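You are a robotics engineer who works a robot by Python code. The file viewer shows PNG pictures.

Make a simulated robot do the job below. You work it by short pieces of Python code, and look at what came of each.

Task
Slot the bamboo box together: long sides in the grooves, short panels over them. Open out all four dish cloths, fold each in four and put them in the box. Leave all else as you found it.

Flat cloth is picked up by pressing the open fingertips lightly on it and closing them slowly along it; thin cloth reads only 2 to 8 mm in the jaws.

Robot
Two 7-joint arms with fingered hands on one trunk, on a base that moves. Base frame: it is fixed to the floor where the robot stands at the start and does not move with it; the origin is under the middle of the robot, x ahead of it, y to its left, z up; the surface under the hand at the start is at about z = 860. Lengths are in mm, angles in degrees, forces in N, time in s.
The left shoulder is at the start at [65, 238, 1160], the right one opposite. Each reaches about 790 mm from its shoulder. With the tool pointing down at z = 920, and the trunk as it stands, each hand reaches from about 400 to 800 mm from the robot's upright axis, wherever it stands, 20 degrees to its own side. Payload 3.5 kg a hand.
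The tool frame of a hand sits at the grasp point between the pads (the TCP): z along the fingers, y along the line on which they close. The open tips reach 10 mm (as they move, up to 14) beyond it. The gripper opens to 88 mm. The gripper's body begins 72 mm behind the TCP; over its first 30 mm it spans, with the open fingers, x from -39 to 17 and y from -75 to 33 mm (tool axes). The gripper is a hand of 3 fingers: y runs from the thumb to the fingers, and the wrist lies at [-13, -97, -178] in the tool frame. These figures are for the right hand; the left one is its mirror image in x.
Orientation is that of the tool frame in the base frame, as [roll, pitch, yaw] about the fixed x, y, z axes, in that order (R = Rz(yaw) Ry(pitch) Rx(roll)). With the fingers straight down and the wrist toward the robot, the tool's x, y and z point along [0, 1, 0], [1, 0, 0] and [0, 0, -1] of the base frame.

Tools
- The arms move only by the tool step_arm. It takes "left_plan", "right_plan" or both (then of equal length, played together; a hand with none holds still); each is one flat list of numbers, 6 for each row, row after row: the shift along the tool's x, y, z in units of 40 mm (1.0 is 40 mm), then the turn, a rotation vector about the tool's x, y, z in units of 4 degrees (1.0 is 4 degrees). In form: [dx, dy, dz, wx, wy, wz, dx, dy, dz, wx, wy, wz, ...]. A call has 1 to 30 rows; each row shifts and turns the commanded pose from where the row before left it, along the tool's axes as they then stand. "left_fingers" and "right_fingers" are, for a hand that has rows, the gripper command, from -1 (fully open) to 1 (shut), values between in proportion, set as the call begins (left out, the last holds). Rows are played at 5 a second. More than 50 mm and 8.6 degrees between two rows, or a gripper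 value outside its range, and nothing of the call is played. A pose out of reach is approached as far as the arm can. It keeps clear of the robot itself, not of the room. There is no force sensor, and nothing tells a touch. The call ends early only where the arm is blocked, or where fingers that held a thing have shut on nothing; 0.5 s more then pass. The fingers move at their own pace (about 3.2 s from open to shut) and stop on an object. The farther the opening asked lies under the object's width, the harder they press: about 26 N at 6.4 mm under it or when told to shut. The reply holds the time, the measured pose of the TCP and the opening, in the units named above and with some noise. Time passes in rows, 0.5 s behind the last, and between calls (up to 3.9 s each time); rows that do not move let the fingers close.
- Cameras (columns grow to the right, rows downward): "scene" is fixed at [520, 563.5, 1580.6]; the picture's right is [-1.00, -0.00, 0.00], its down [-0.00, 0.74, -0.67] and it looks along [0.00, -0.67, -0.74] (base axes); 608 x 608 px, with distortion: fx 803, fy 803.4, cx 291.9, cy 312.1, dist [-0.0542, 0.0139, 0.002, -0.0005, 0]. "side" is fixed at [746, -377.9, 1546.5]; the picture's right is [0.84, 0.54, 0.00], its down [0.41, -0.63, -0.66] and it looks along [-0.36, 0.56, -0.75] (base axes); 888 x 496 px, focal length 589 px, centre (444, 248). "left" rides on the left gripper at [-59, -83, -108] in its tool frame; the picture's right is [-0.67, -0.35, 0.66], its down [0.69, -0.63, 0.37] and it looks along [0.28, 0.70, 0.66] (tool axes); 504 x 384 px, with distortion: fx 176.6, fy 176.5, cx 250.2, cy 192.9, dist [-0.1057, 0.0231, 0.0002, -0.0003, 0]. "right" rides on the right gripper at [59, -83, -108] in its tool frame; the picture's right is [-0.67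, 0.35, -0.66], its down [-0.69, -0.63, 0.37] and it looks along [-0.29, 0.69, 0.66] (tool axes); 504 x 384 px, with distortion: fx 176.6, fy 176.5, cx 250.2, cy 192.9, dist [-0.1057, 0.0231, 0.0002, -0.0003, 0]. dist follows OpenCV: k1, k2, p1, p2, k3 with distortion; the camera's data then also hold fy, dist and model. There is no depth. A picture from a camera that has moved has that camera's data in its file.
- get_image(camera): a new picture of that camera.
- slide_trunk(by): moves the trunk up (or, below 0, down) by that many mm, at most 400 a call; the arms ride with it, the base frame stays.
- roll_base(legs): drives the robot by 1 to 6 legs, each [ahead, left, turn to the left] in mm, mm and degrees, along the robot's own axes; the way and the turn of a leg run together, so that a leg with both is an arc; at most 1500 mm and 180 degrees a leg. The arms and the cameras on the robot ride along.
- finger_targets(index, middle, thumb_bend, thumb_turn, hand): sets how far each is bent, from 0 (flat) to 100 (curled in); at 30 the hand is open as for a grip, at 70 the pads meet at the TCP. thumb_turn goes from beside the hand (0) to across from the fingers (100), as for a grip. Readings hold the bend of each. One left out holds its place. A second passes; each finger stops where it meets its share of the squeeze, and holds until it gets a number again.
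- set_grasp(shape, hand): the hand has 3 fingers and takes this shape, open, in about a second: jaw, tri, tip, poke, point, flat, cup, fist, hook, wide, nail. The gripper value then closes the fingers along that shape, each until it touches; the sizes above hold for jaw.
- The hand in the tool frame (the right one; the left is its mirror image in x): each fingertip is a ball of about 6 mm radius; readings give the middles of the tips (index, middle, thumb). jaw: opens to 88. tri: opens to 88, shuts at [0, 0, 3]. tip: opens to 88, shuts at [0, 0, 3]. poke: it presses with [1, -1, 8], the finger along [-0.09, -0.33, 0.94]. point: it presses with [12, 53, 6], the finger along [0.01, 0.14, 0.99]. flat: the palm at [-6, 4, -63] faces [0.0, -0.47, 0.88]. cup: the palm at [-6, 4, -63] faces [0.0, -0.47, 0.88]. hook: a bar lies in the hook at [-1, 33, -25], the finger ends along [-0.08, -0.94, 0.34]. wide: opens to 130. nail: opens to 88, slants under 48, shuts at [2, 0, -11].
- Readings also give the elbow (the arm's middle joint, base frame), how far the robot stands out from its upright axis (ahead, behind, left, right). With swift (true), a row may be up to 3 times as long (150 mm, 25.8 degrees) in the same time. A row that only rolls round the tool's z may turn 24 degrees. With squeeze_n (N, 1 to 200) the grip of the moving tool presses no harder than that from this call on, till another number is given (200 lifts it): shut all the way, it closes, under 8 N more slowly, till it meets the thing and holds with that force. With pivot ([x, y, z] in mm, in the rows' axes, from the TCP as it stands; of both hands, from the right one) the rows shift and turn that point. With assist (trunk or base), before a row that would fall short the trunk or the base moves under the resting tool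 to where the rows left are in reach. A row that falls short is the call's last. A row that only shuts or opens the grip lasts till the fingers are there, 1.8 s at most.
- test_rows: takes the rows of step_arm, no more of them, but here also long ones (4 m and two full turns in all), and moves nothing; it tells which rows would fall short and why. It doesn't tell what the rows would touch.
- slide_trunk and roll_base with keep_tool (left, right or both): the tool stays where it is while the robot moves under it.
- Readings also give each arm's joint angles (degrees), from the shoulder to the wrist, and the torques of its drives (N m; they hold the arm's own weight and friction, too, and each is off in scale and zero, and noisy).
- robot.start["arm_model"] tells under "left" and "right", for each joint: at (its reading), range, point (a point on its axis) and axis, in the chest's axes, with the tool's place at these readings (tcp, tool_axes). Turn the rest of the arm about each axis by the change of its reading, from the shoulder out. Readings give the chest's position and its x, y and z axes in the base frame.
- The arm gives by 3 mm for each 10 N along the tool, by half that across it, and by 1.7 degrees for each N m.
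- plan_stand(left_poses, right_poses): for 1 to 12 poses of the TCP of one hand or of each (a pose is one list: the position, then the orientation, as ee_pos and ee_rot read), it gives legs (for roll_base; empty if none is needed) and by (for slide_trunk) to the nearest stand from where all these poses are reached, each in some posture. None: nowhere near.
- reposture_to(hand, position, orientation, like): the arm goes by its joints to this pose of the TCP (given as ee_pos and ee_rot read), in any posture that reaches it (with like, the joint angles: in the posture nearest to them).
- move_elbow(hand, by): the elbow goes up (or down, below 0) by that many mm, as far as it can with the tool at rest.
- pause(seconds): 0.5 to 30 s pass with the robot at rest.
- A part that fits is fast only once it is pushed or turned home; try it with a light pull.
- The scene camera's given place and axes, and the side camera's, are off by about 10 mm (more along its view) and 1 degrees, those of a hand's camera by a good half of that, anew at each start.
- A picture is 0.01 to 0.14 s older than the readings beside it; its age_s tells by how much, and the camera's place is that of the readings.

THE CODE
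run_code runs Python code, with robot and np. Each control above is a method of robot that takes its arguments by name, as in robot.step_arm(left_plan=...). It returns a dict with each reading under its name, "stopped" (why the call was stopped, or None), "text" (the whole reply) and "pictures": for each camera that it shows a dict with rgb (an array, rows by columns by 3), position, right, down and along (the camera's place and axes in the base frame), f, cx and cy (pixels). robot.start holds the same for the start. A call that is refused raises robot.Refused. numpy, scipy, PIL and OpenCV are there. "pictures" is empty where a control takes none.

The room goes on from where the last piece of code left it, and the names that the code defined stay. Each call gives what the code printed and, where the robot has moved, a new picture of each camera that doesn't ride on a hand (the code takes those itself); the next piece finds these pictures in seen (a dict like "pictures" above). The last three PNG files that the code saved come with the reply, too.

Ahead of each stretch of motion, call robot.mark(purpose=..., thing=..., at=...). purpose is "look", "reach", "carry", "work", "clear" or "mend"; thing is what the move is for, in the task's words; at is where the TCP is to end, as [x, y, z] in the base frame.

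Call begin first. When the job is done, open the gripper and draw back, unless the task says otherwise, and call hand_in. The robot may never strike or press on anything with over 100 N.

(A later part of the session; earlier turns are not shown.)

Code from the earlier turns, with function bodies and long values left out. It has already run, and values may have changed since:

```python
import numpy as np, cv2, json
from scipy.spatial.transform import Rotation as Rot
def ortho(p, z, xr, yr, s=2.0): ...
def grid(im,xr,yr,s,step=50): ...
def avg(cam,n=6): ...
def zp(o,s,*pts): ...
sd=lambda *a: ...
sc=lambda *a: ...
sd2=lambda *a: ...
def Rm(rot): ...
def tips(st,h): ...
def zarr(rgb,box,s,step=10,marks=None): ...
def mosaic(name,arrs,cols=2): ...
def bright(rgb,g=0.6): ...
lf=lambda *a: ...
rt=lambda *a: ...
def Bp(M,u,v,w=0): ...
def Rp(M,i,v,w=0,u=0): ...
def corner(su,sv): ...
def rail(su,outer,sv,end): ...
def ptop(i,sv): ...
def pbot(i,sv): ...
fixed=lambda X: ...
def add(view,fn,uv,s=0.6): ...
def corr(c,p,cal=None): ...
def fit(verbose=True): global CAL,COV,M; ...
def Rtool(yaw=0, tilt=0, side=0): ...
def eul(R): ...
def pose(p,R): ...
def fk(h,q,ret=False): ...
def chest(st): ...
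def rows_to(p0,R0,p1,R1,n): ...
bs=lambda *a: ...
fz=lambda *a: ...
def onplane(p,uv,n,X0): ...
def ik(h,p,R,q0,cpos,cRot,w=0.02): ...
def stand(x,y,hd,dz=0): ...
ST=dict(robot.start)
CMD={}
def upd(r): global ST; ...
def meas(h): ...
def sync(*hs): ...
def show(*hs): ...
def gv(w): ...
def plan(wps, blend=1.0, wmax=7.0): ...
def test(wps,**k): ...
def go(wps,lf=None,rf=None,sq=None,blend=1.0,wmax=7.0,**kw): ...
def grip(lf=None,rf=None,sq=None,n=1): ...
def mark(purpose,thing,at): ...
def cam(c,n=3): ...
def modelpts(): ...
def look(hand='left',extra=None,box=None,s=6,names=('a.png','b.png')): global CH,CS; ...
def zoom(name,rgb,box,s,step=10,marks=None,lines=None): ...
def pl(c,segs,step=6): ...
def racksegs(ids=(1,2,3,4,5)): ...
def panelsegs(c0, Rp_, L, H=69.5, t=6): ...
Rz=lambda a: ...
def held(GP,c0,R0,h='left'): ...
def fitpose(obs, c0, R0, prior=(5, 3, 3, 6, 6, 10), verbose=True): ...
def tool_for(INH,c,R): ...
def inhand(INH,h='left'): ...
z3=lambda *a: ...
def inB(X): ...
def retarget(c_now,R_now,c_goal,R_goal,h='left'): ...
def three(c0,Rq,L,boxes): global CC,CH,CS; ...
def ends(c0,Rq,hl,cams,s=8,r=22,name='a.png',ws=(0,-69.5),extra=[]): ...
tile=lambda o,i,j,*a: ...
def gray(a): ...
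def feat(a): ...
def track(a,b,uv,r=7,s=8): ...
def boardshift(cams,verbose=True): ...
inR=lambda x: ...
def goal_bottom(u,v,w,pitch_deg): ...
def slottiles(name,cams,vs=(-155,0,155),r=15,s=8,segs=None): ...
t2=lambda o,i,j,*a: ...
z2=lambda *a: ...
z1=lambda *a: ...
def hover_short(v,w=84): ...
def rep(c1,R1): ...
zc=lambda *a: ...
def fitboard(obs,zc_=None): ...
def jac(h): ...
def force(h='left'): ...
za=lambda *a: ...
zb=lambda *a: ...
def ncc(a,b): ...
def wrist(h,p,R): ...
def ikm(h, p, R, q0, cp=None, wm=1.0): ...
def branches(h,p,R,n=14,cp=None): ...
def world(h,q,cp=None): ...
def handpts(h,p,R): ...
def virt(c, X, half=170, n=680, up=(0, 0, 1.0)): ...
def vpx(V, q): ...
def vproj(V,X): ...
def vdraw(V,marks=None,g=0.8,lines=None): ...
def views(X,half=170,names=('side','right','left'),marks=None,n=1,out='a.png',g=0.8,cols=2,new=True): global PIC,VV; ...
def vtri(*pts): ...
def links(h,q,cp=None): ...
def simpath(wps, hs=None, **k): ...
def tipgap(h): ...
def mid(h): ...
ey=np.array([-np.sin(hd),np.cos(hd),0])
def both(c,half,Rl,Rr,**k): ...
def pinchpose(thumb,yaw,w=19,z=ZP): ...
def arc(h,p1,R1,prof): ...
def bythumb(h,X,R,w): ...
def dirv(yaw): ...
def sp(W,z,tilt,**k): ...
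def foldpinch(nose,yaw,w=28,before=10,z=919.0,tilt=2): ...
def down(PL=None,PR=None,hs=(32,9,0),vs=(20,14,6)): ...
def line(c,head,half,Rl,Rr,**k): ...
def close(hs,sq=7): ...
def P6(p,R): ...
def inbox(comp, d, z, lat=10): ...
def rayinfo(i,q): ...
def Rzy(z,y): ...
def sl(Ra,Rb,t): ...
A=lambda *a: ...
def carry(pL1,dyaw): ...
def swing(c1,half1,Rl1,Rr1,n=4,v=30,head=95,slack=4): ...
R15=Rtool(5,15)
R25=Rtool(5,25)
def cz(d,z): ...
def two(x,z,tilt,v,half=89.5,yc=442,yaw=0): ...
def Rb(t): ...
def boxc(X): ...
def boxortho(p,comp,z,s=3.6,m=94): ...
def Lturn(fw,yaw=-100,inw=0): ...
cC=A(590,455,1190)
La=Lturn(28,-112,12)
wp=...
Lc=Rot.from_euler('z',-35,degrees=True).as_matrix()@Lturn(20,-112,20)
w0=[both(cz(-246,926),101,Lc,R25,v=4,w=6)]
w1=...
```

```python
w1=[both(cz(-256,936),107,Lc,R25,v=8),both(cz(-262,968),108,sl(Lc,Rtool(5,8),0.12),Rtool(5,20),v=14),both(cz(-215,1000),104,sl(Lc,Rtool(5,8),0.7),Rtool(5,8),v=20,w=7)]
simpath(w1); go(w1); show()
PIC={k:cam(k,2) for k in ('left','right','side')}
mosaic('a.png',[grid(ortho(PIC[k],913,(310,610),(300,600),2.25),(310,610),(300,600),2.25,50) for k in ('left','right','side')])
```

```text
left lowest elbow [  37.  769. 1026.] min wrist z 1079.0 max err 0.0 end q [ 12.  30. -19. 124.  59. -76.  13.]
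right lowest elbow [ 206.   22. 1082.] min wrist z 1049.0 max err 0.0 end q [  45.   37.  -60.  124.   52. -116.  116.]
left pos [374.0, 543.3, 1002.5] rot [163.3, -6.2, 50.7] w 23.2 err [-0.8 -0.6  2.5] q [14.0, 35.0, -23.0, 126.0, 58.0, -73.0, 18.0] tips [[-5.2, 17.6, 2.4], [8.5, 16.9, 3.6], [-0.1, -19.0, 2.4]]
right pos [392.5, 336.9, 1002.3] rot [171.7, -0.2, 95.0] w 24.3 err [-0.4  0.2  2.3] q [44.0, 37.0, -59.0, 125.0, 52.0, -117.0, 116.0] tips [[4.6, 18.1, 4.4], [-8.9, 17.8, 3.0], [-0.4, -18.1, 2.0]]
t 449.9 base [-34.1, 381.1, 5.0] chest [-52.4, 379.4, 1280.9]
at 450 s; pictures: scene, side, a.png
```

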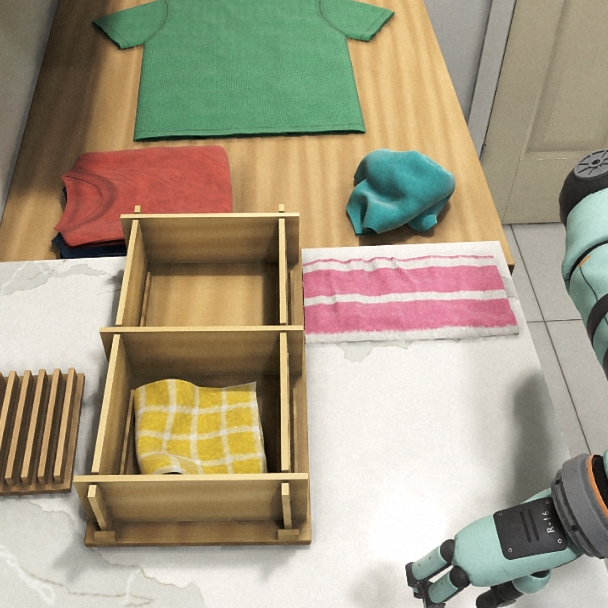

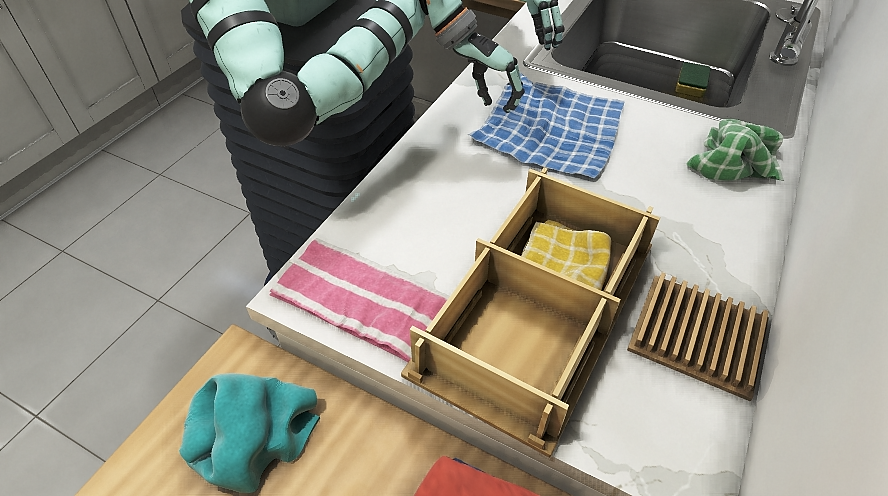

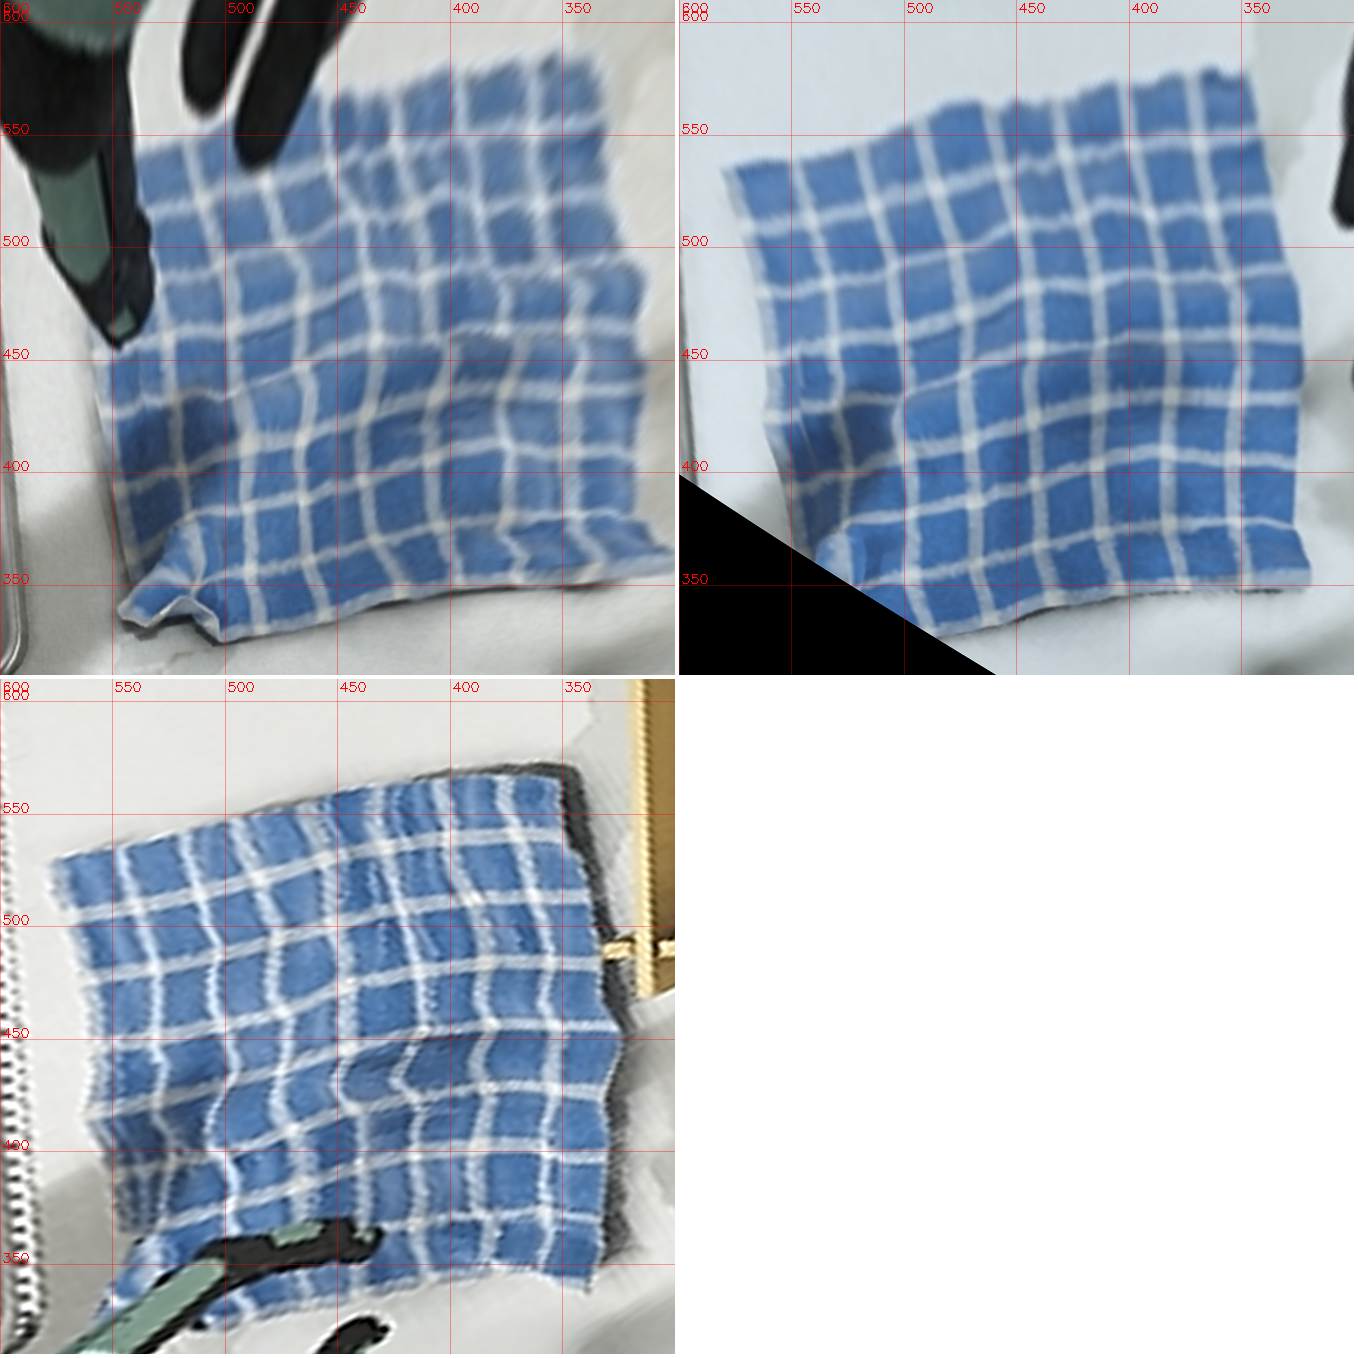

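```python
PL=(A(423,530.5,917.8),Rtool(7,0.3)); PR=(A(457,351,917.8),Rtool(5,0.3))
wp=down(PL,PR,hs=(36,10,0),vs=(22,13,5))
if test(wp):
    simpath(wp); mark('reach','blue dish cloth mid-line',PR[0])
    go(wp,lf=gv(42),rf=gv(42)); show()
    close(['left','right'],sq=7); print(ST['left_fingertips'],ST['right_fingertips'])
    PIC={k:cam(k,2) for k in ('left','right','side')}
    mosaic('a.png',[grid(ortho(PIC[k],913,(310,610),(300,600),2.25),(310,610),(300,600),2.25,50) for k in ('left','right','side')])
```

```text
13 rows: every row is in reach
left lowest elbow [  82.  657. 1003.] min wrist z 1095.0 max err 0.0 end q [  19.    8.  -24.  103.   26. -100.   63.]
right lowest elbow [ 254.   63. 1112.] min wrist z 1095.0 max err 0.0 end q [ 48.  31. -62.  97.  47. -92.  99.]
left pos [421.5, 530.9, 921.1] rot [179.5, -0.3, 97.0] w 41.6 err [-0.8 -0.7  3.3] q [21.0, 13.0, -29.0, 105.0, 30.0, -102.0, 70.0] tips [[-4.9, 27.0, 2.3], [9.6, 27.2, 3.7], [0.5, -27.4, 2.4]]
right pos [456.6, 351.2, 920.8] rot [179.5, -0.3, 94.9] w 40.6 err [0.1 0.2 3. ] q [47.0, 31.0, -61.0, 99.0, 47.0, -93.0, 100.0] tips [[5.5, 27.2, 3.2], [-8.5, 26.1, 2.9], [0.2, -26.9, 1.3]]
t 453.0 base [-34.1, 381.1, 5.0] chest [-52.5, 379.2, 1281.2]
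gap [12.0, 13.0] 455.9
[[-5.0, 2.1, 4.3], [8.3, 4.2, 2.7], [0.2, -8.8, 3.3]] [[2.4, 0.3, 2.4], [-10.1, 2.7, 3.9], [-1.2, -11.5, 3.7]]
at 456 s; pictures: scene, side, a.png
```

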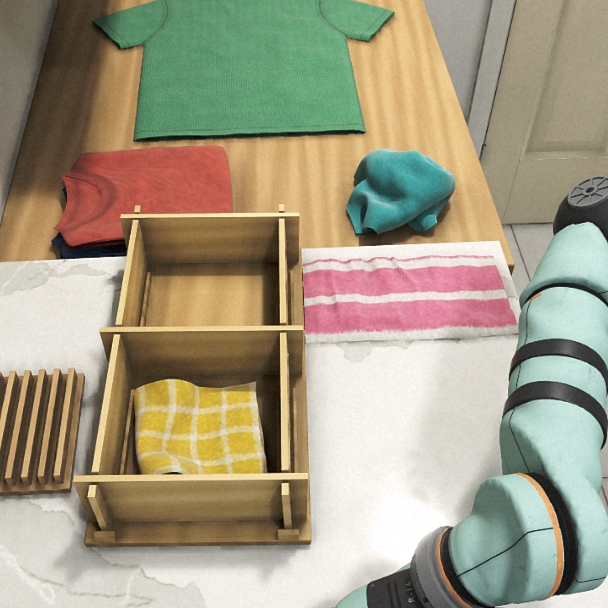

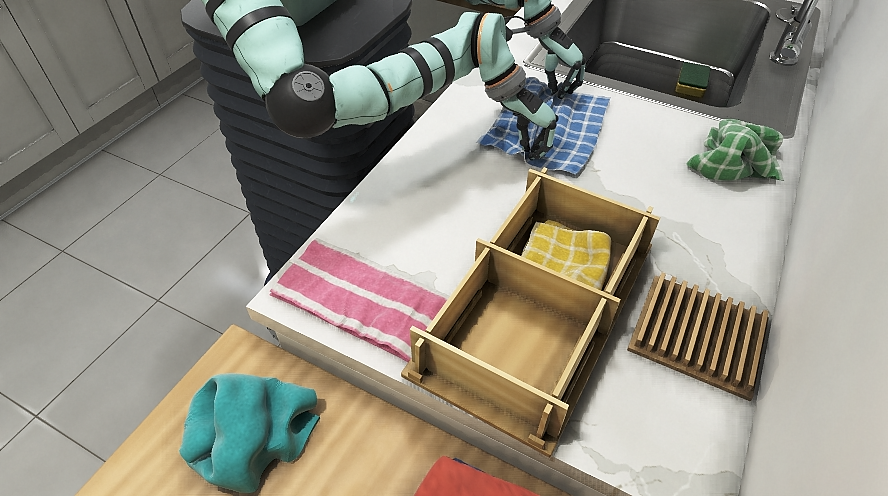

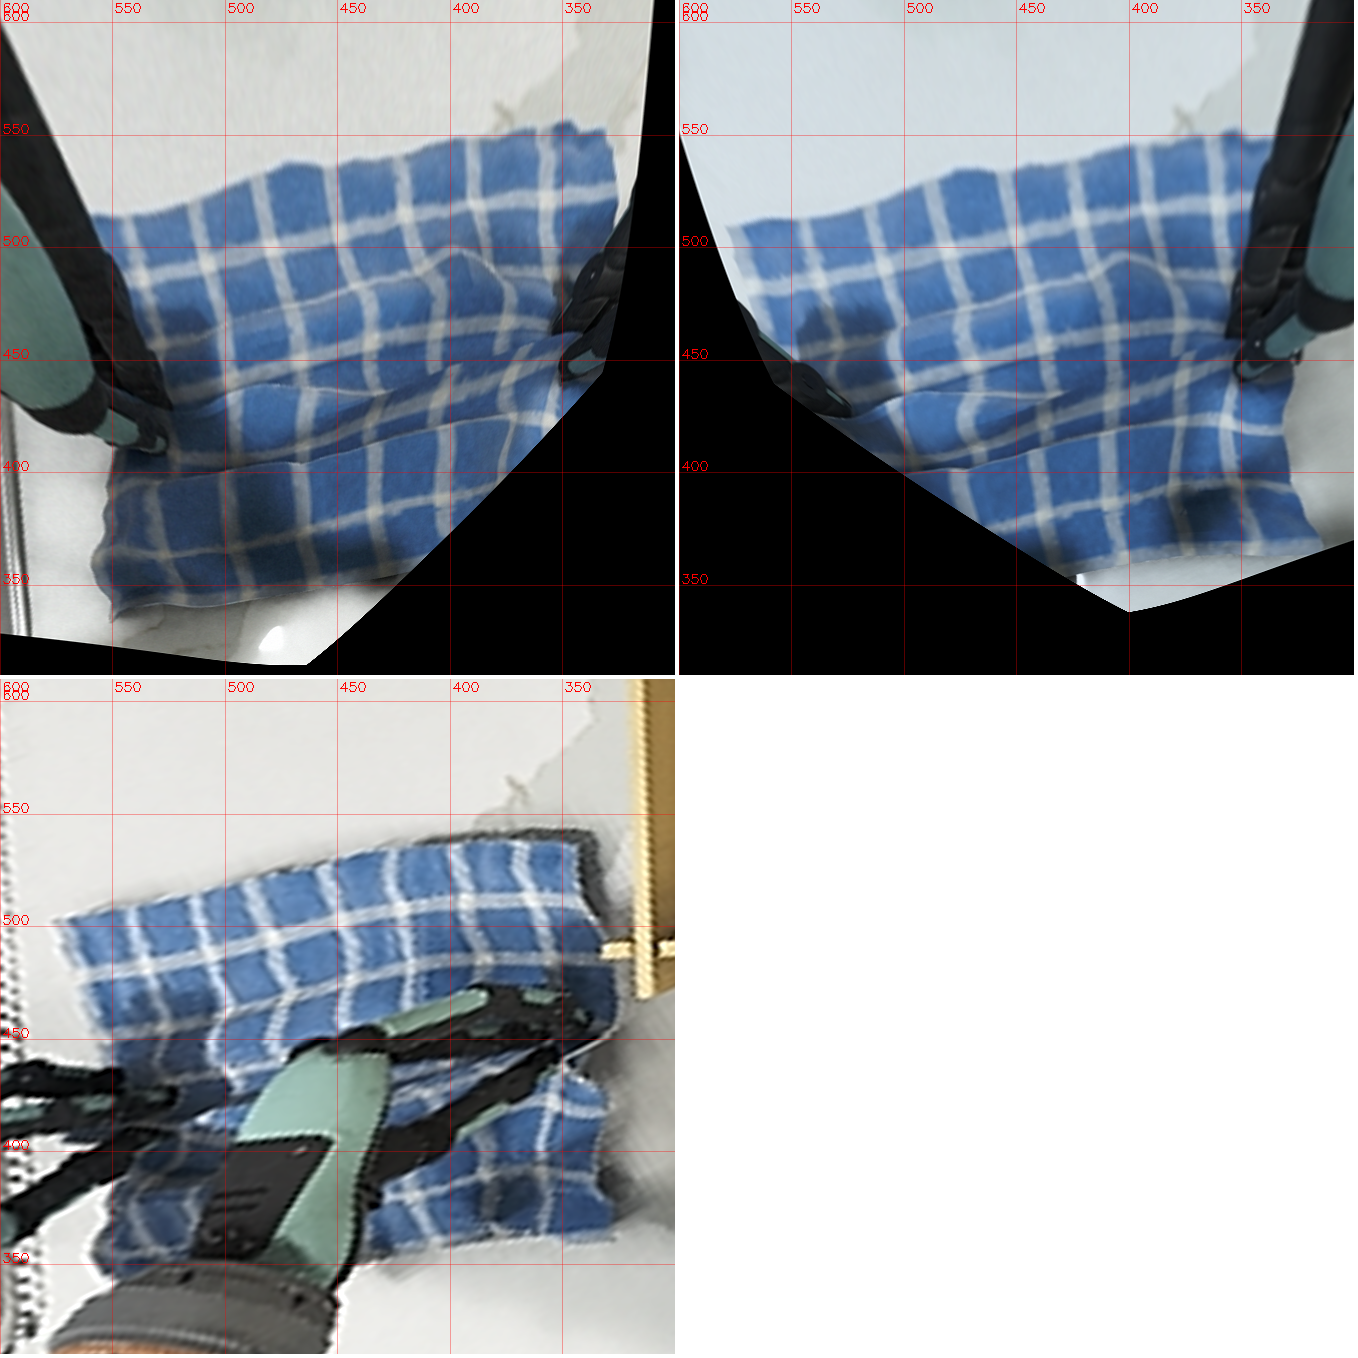

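```python
mark('work','blue dish cloth (first fold)',(394,351,926.5))
pl,Rl=CMD['left']; pr,Rr=CMD['right']; hf=np.linalg.norm(pl-pr)/2; print(hf)
wp=[dict(left=(pl+A(1,0,28),Rl),right=(pr+A(1,0,28),Rr),v=9),two(462,1015,3,18,half=hf,yaw=6),two(515,1068,6,18,half=hf+.5,yaw=2)]
go(wp); print(tipgap('left'),tipgap('right'))
views(A(515,442,1010),half=150,n=1)
```

```text
91.90484209224242
11.9 13.0
at 460 s; pictures: scene, side, a.png
```

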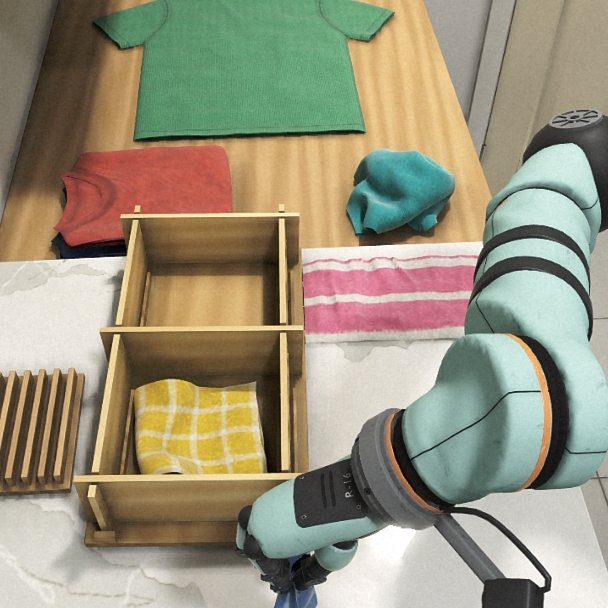

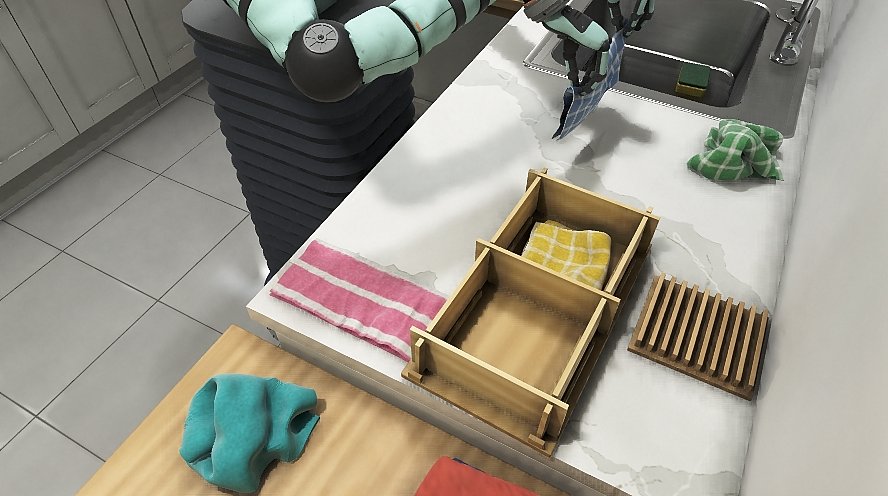

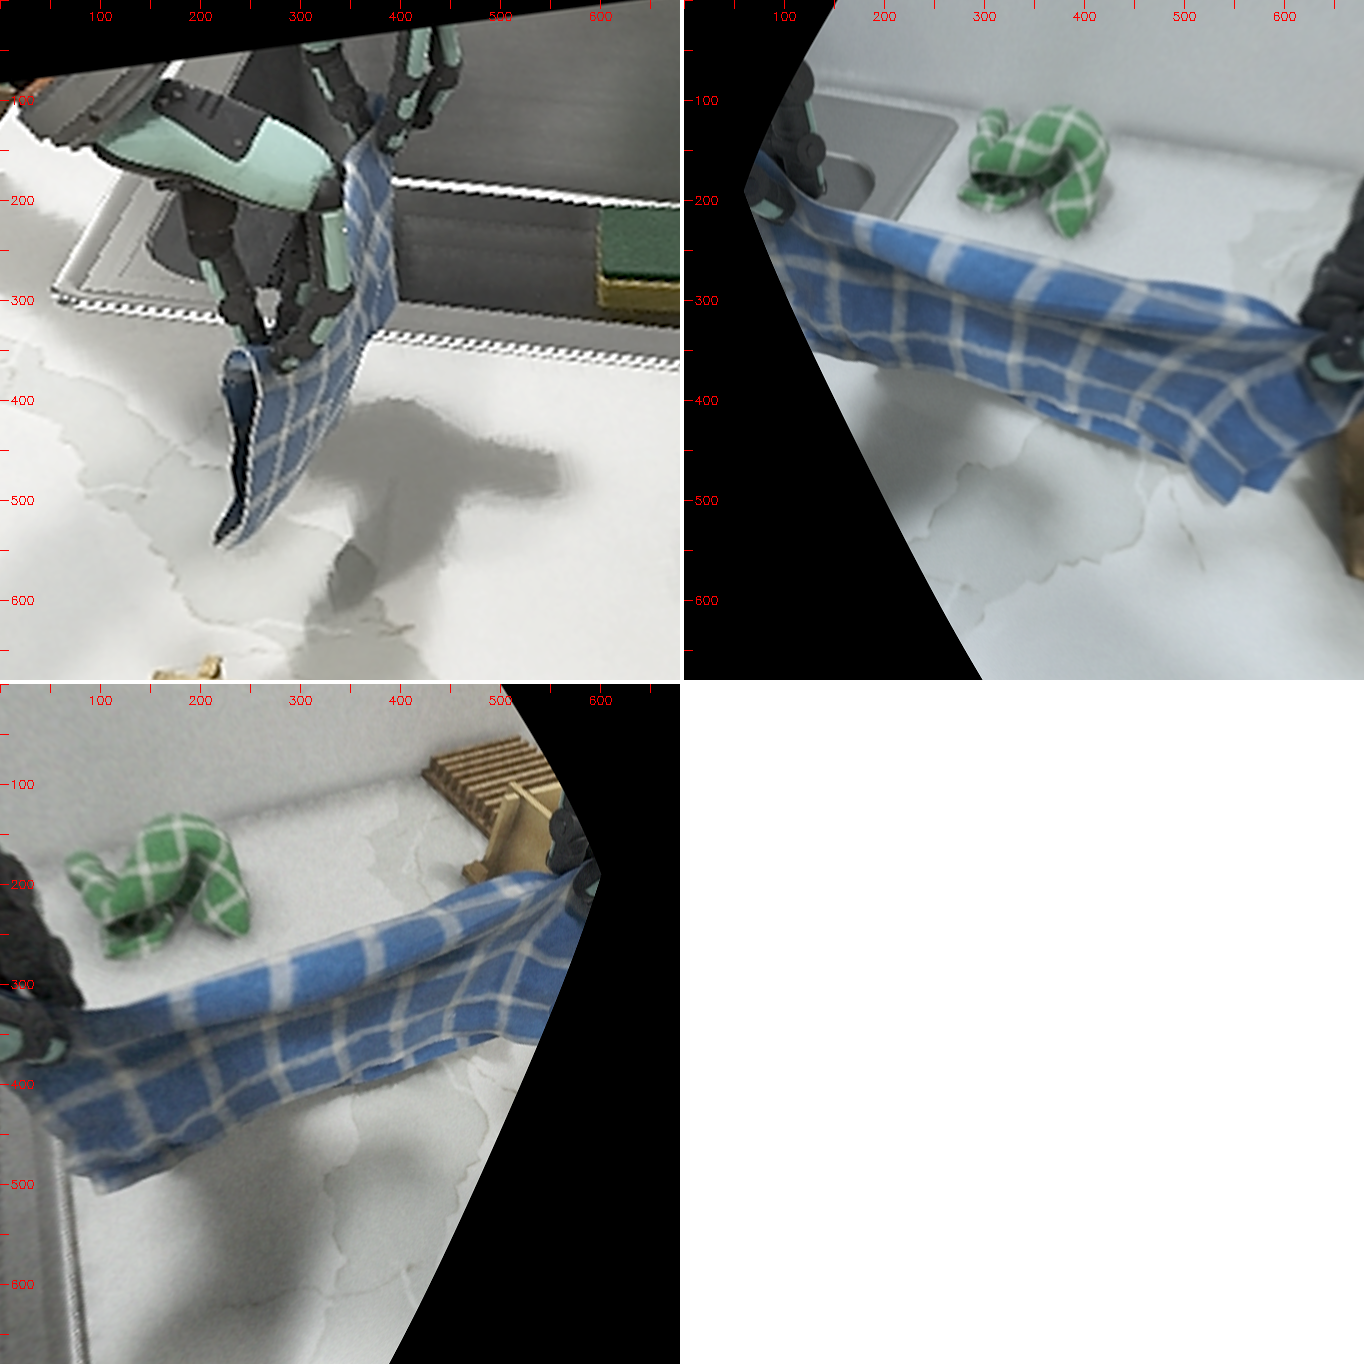

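```python
x0=525; H=hf+.5
wp=[two(x0,1034,12,16,half=H,yaw=1),two(x0-48,1008,18,16,half=H),two(x0-118,940,30,18,half=H),two(x0-131,927,33,8,half=H)]
if test(wp):
    simpath(wp); go(wp); print(tipgap('left'),tipgap('right')); show()
    views(A(450,442,915),half=150,n=1)
```

```text
15 rows: every row is in reach
left lowest elbow [1.000e+00 7.390e+02 1.004e+03] min wrist z 1023.0 max err 0.0 end q [  6.  26. -41. 115. -16. -60.  75.]
right lowest elbow [ 201.   49. 1062.] min wrist z 1023.0 max err 0.0 end q [  36.   31.  -77.  112.    3. -107.  127.]
11.9 13.0
left pos [393.5, 533.8, 929.0] rot [146.9, -0.1, 89.3] w 0.0 err [-0.5 -0.6  2. ] q [6.0, 26.0, -41.0, 115.0, -16.0, -61.0, 75.0] tips [[-6.7, 3.3, 4.2], [8.3, 4.2, 2.7], [-0.5, -8.2, 3.7]]
right pos [394.4, 349.8, 929.1] rot [146.8, 0.0, 91.1] w 0.0 err [0.4 0.2 2.1] q [36.0, 31.0, -77.0, 112.0, 3.0, -108.0, 127.0] tips [[2.4, 0.3, 2.4], [-10.1, 2.7, 3.9], [-1.2, -11.5, 3.7]]
t 463.1 base [-34.1, 381.1, 5.0] chest [-53.2, 379.4, 1281.2]
at 463 s; pictures: scene, side, a.png
```

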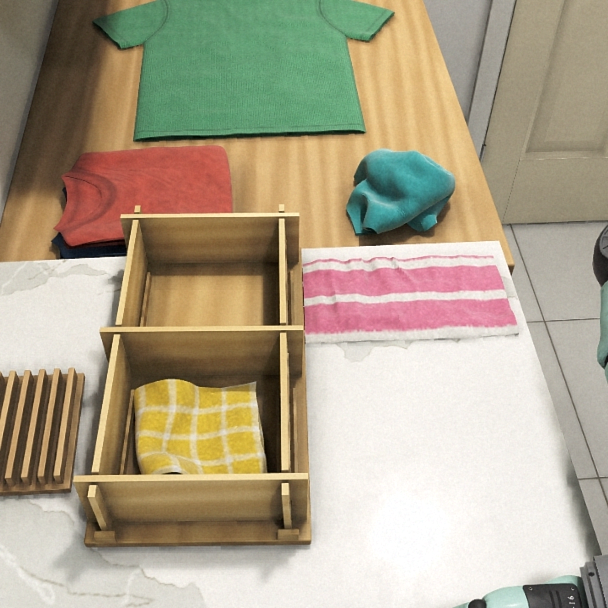

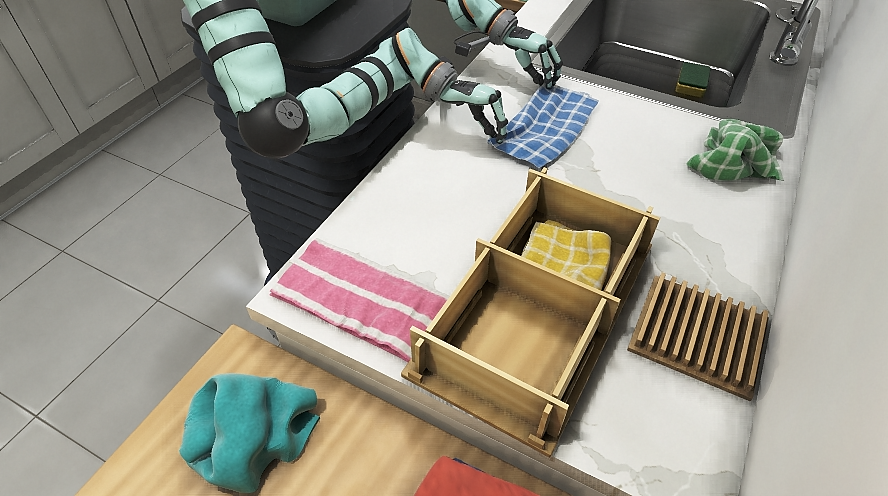

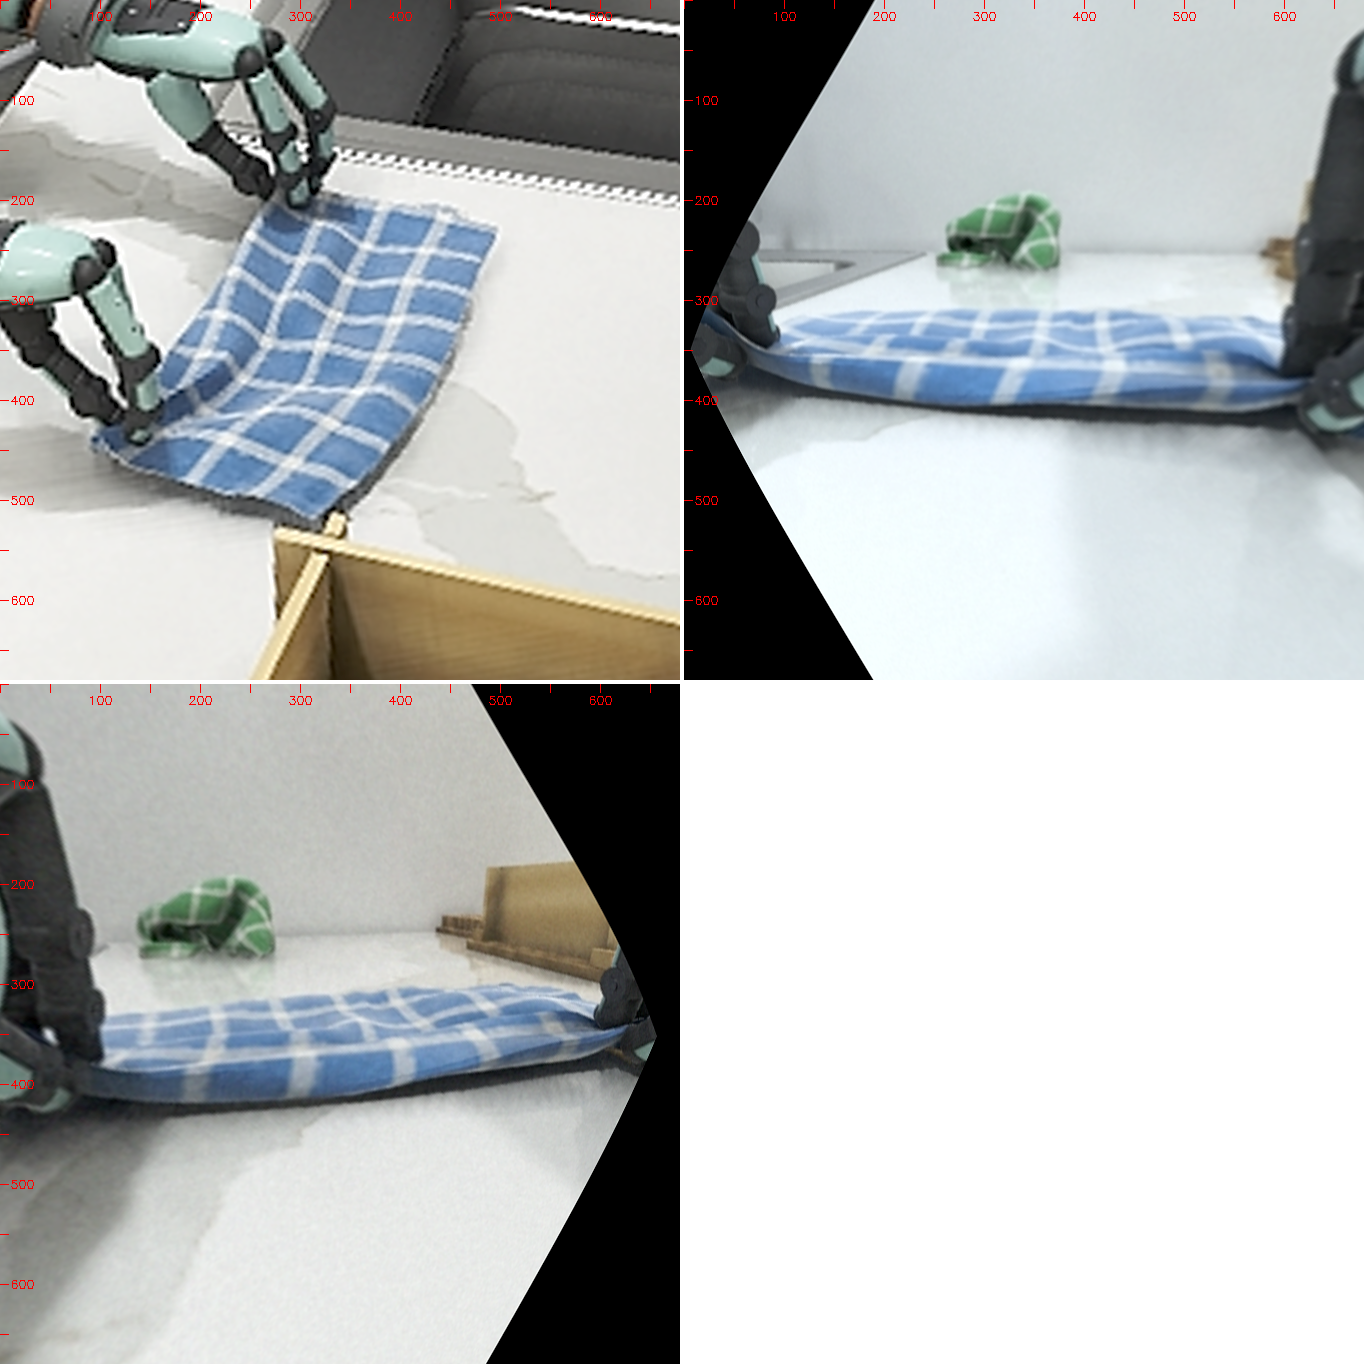

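```python
mark('clear','blue dish cloth',(372,351,950))
go([two(x0-133,929,31,0.8,half=H)],lf=gv(24),rf=gv(24))
wp=[two(x0-143,938,26,7,half=H),two(x0-153,956,3,8,half=H)]
go(wp); show()
views(A(420,442,920),half=140,n=2,out='b.png')
mosaic('a.png',[grid(ortho(PIC[k],916,(340,540),(300,600),2.25),(340,540),(300,600),2.25,50) for k in ('left','right','side')])
```

```text
left pos [370.9, 534.2, 958.0] rot [176.8, 0.0, 89.0] w 25.6 err [-1.1 -0.2  2. ] q [14.0, 16.0, -28.0, 121.0, 36.0, -107.0, 65.0] tips [[-5.4, 17.7, 3.7], [10.3, 17.6, 2.8], [0.2, -17.8, 2.0]]
right pos [372.7, 349.2, 957.7] rot [176.7, -0.2, 91.0] w 23.0 err [ 0.7 -0.4  1.7] q [35.0, 28.0, -55.0, 120.0, 47.0, -121.0, 113.0] tips [[5.0, 18.0, 3.5], [-9.1, 17.8, 2.7], [0.2, -19.1, 2.0]]
t 467.0 base [-34.1, 381.1, 5.0] chest [-52.5, 379.4, 1280.7]
at 467 s; pictures: scene, side, b.png, a.png
```

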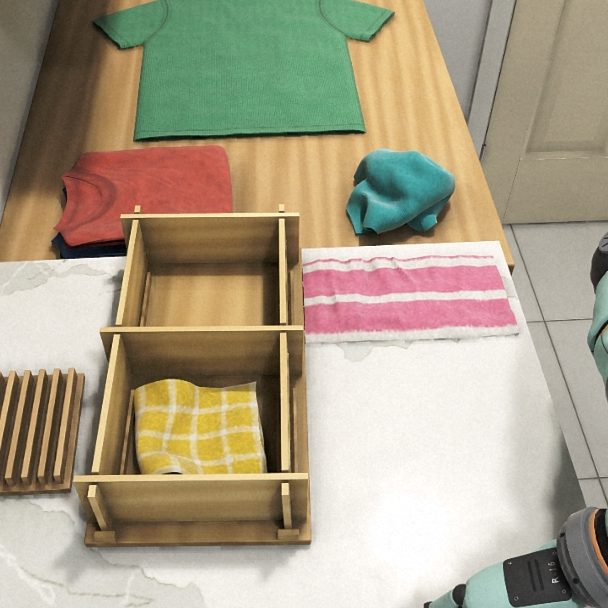

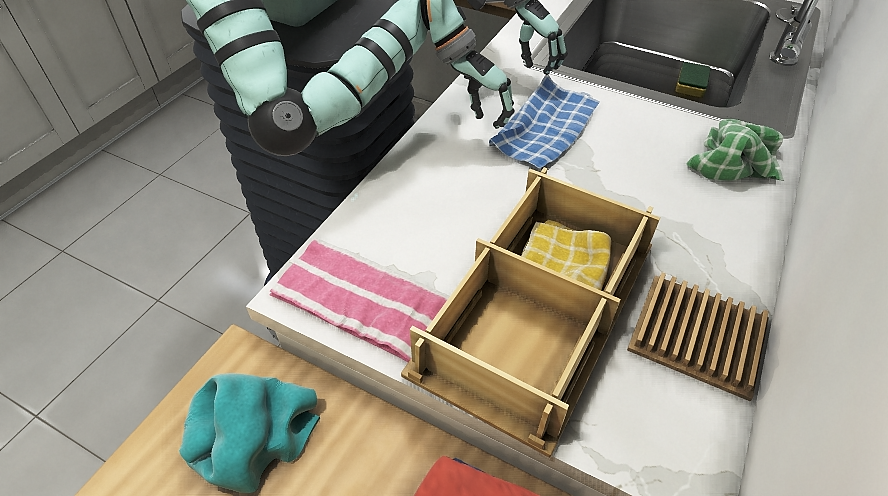

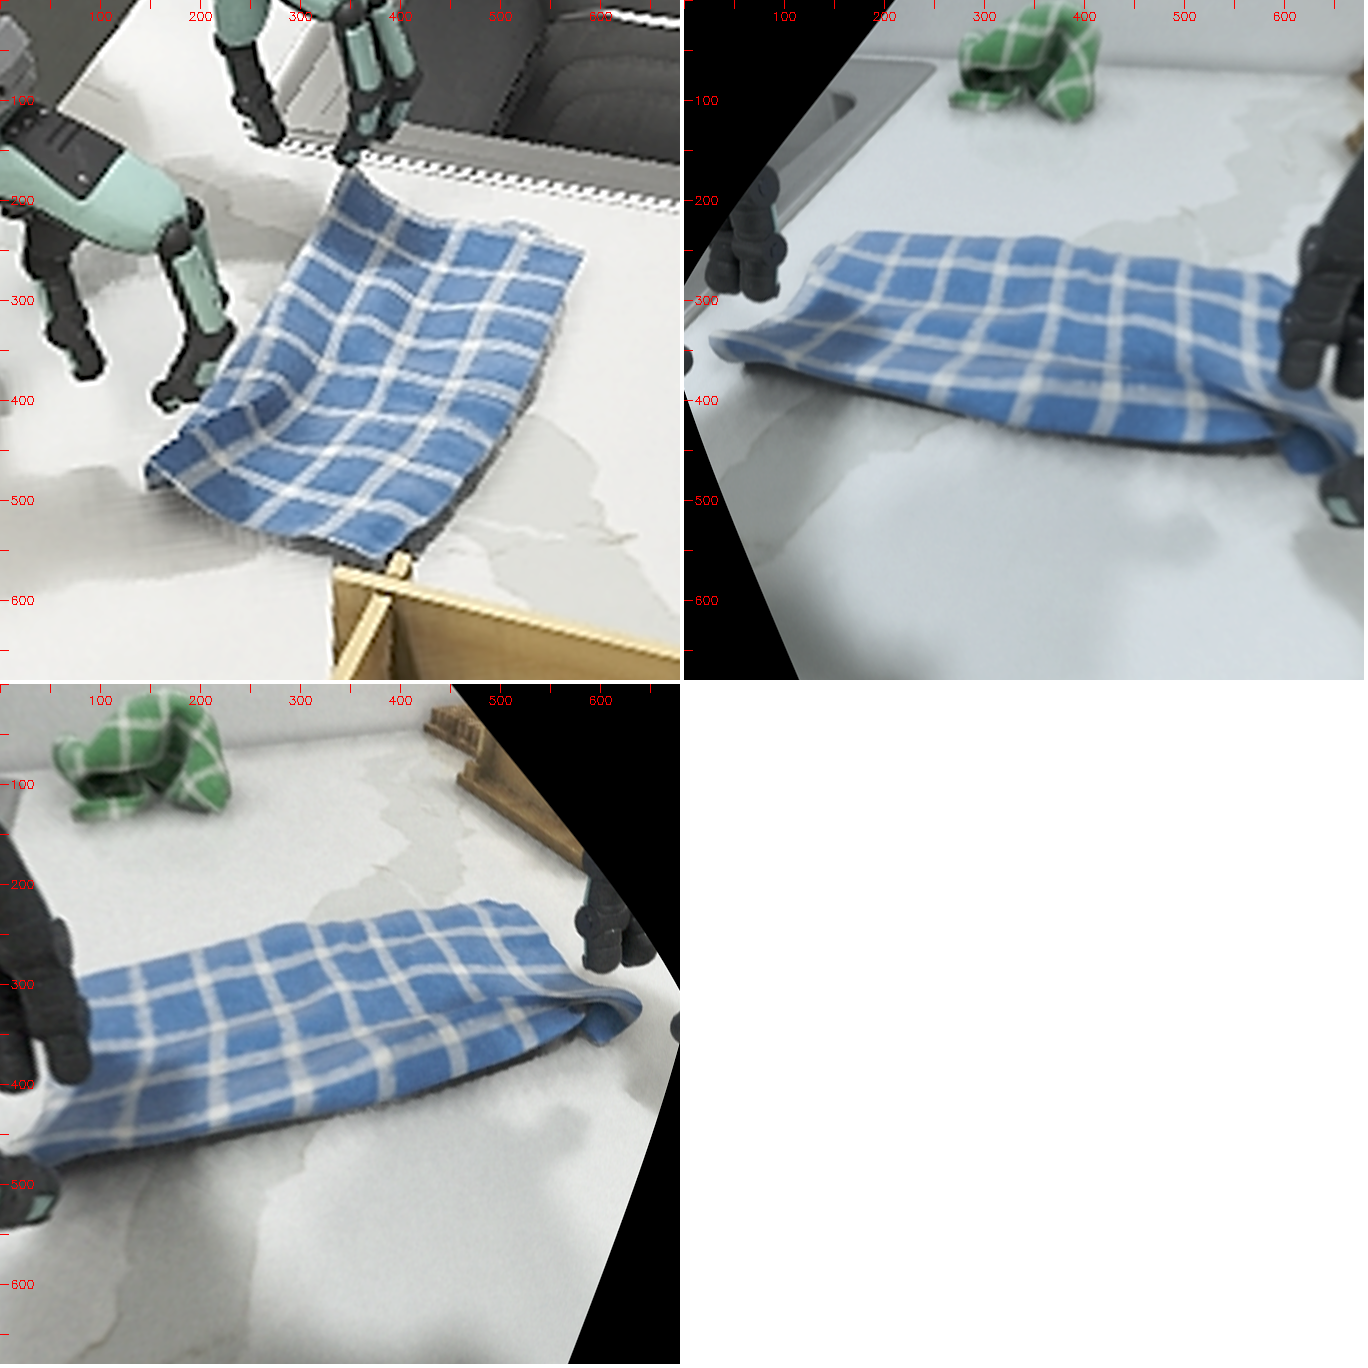

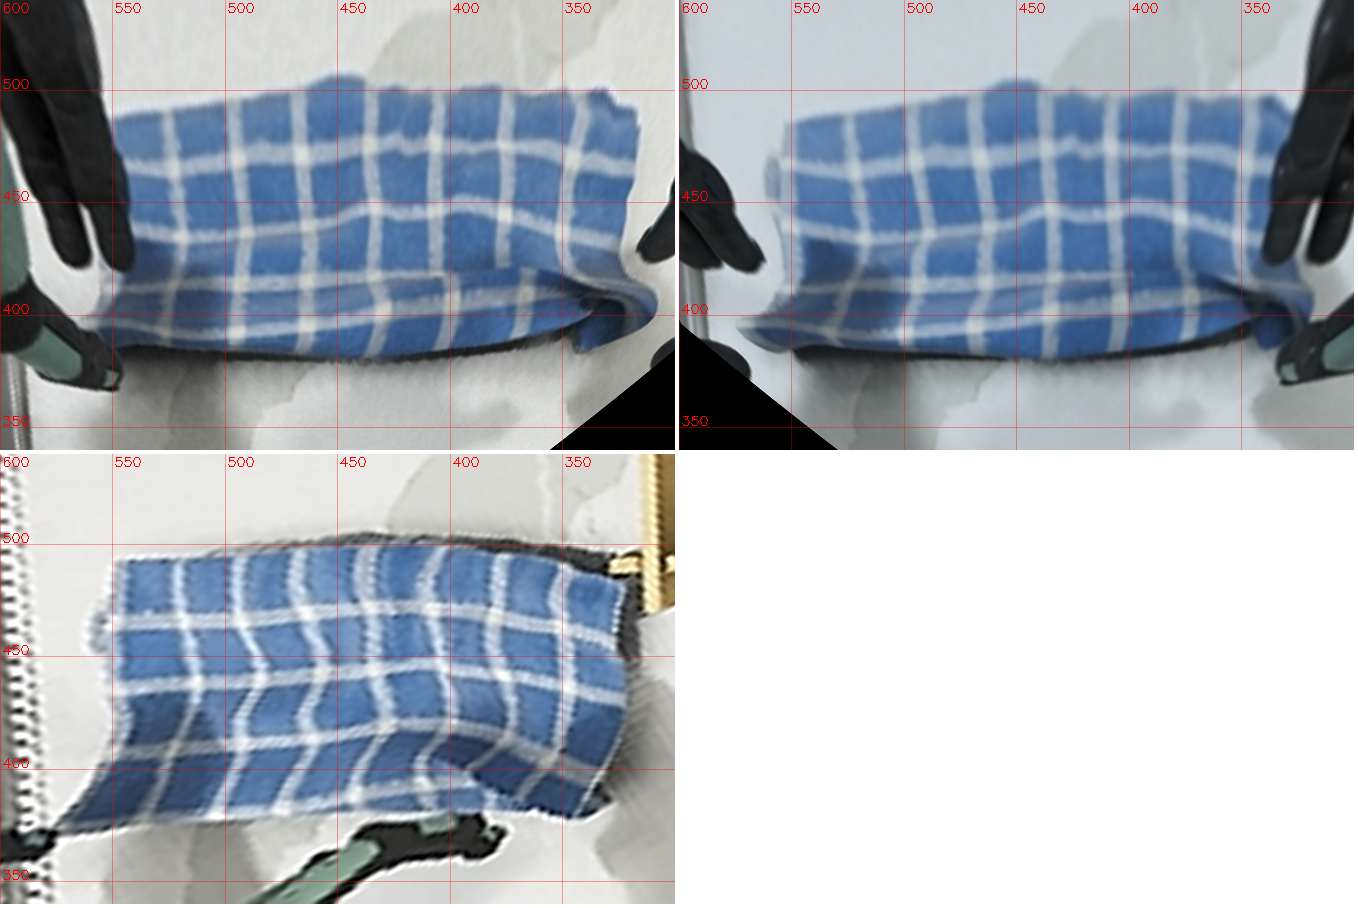

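```python
mark('work','blue dish cloth (press the fold)',(378,349,918))
wp=[two(381,938,-2,9,half=H),two(377,918.5,-3,6,half=H),dict(two(377,918.5,-3,6,half=H),hold=2)]
go(wp); show()
views(A(420,442,920),half=140,n=1,out='c.png')
mark('clear','blue dish cloth',(385,355,960))
go([two(380,940,0,9,half=H),two(388,965,3,14,half=H)])
views(A(420,442,920),half=140,n=2,out='b.png')
mosaic('a.png',[grid(ortho(PIC[k],916,(340,540),(300,600),2.25),(340,540),(300,600),2.25,50) for k in ('left','right','side')])
```

```text
left pos [376.4, 533.8, 922.8] rot [-177.3, -0.4, 89.1] w 25.8 err [-0.6 -0.6  4.3] q [16.0, 15.0, -28.0, 113.0, 37.0, -106.0, 64.0] tips [[-4.4, 17.8, 3.1], [8.5, 17.7, 3.2], [0.2, -17.8, 2.0]]
right pos [378.7, 349.2, 922.7] rot [-177.4, -0.2, 91.0] w 24.3 err [ 1.7 -0.4  4.2] q [36.0, 28.0, -56.0, 112.0, 49.0, -114.0, 109.0] tips [[5.4, 16.5, 2.9], [-9.2, 17.2, 2.8], [0.2, -19.1, 2.0]]
t 469.2 base [-34.1, 381.1, 5.0] chest [-53.6, 379.2, 1280.9]
at 471 s; pictures: scene, side, c.png, b.png, a.png
```

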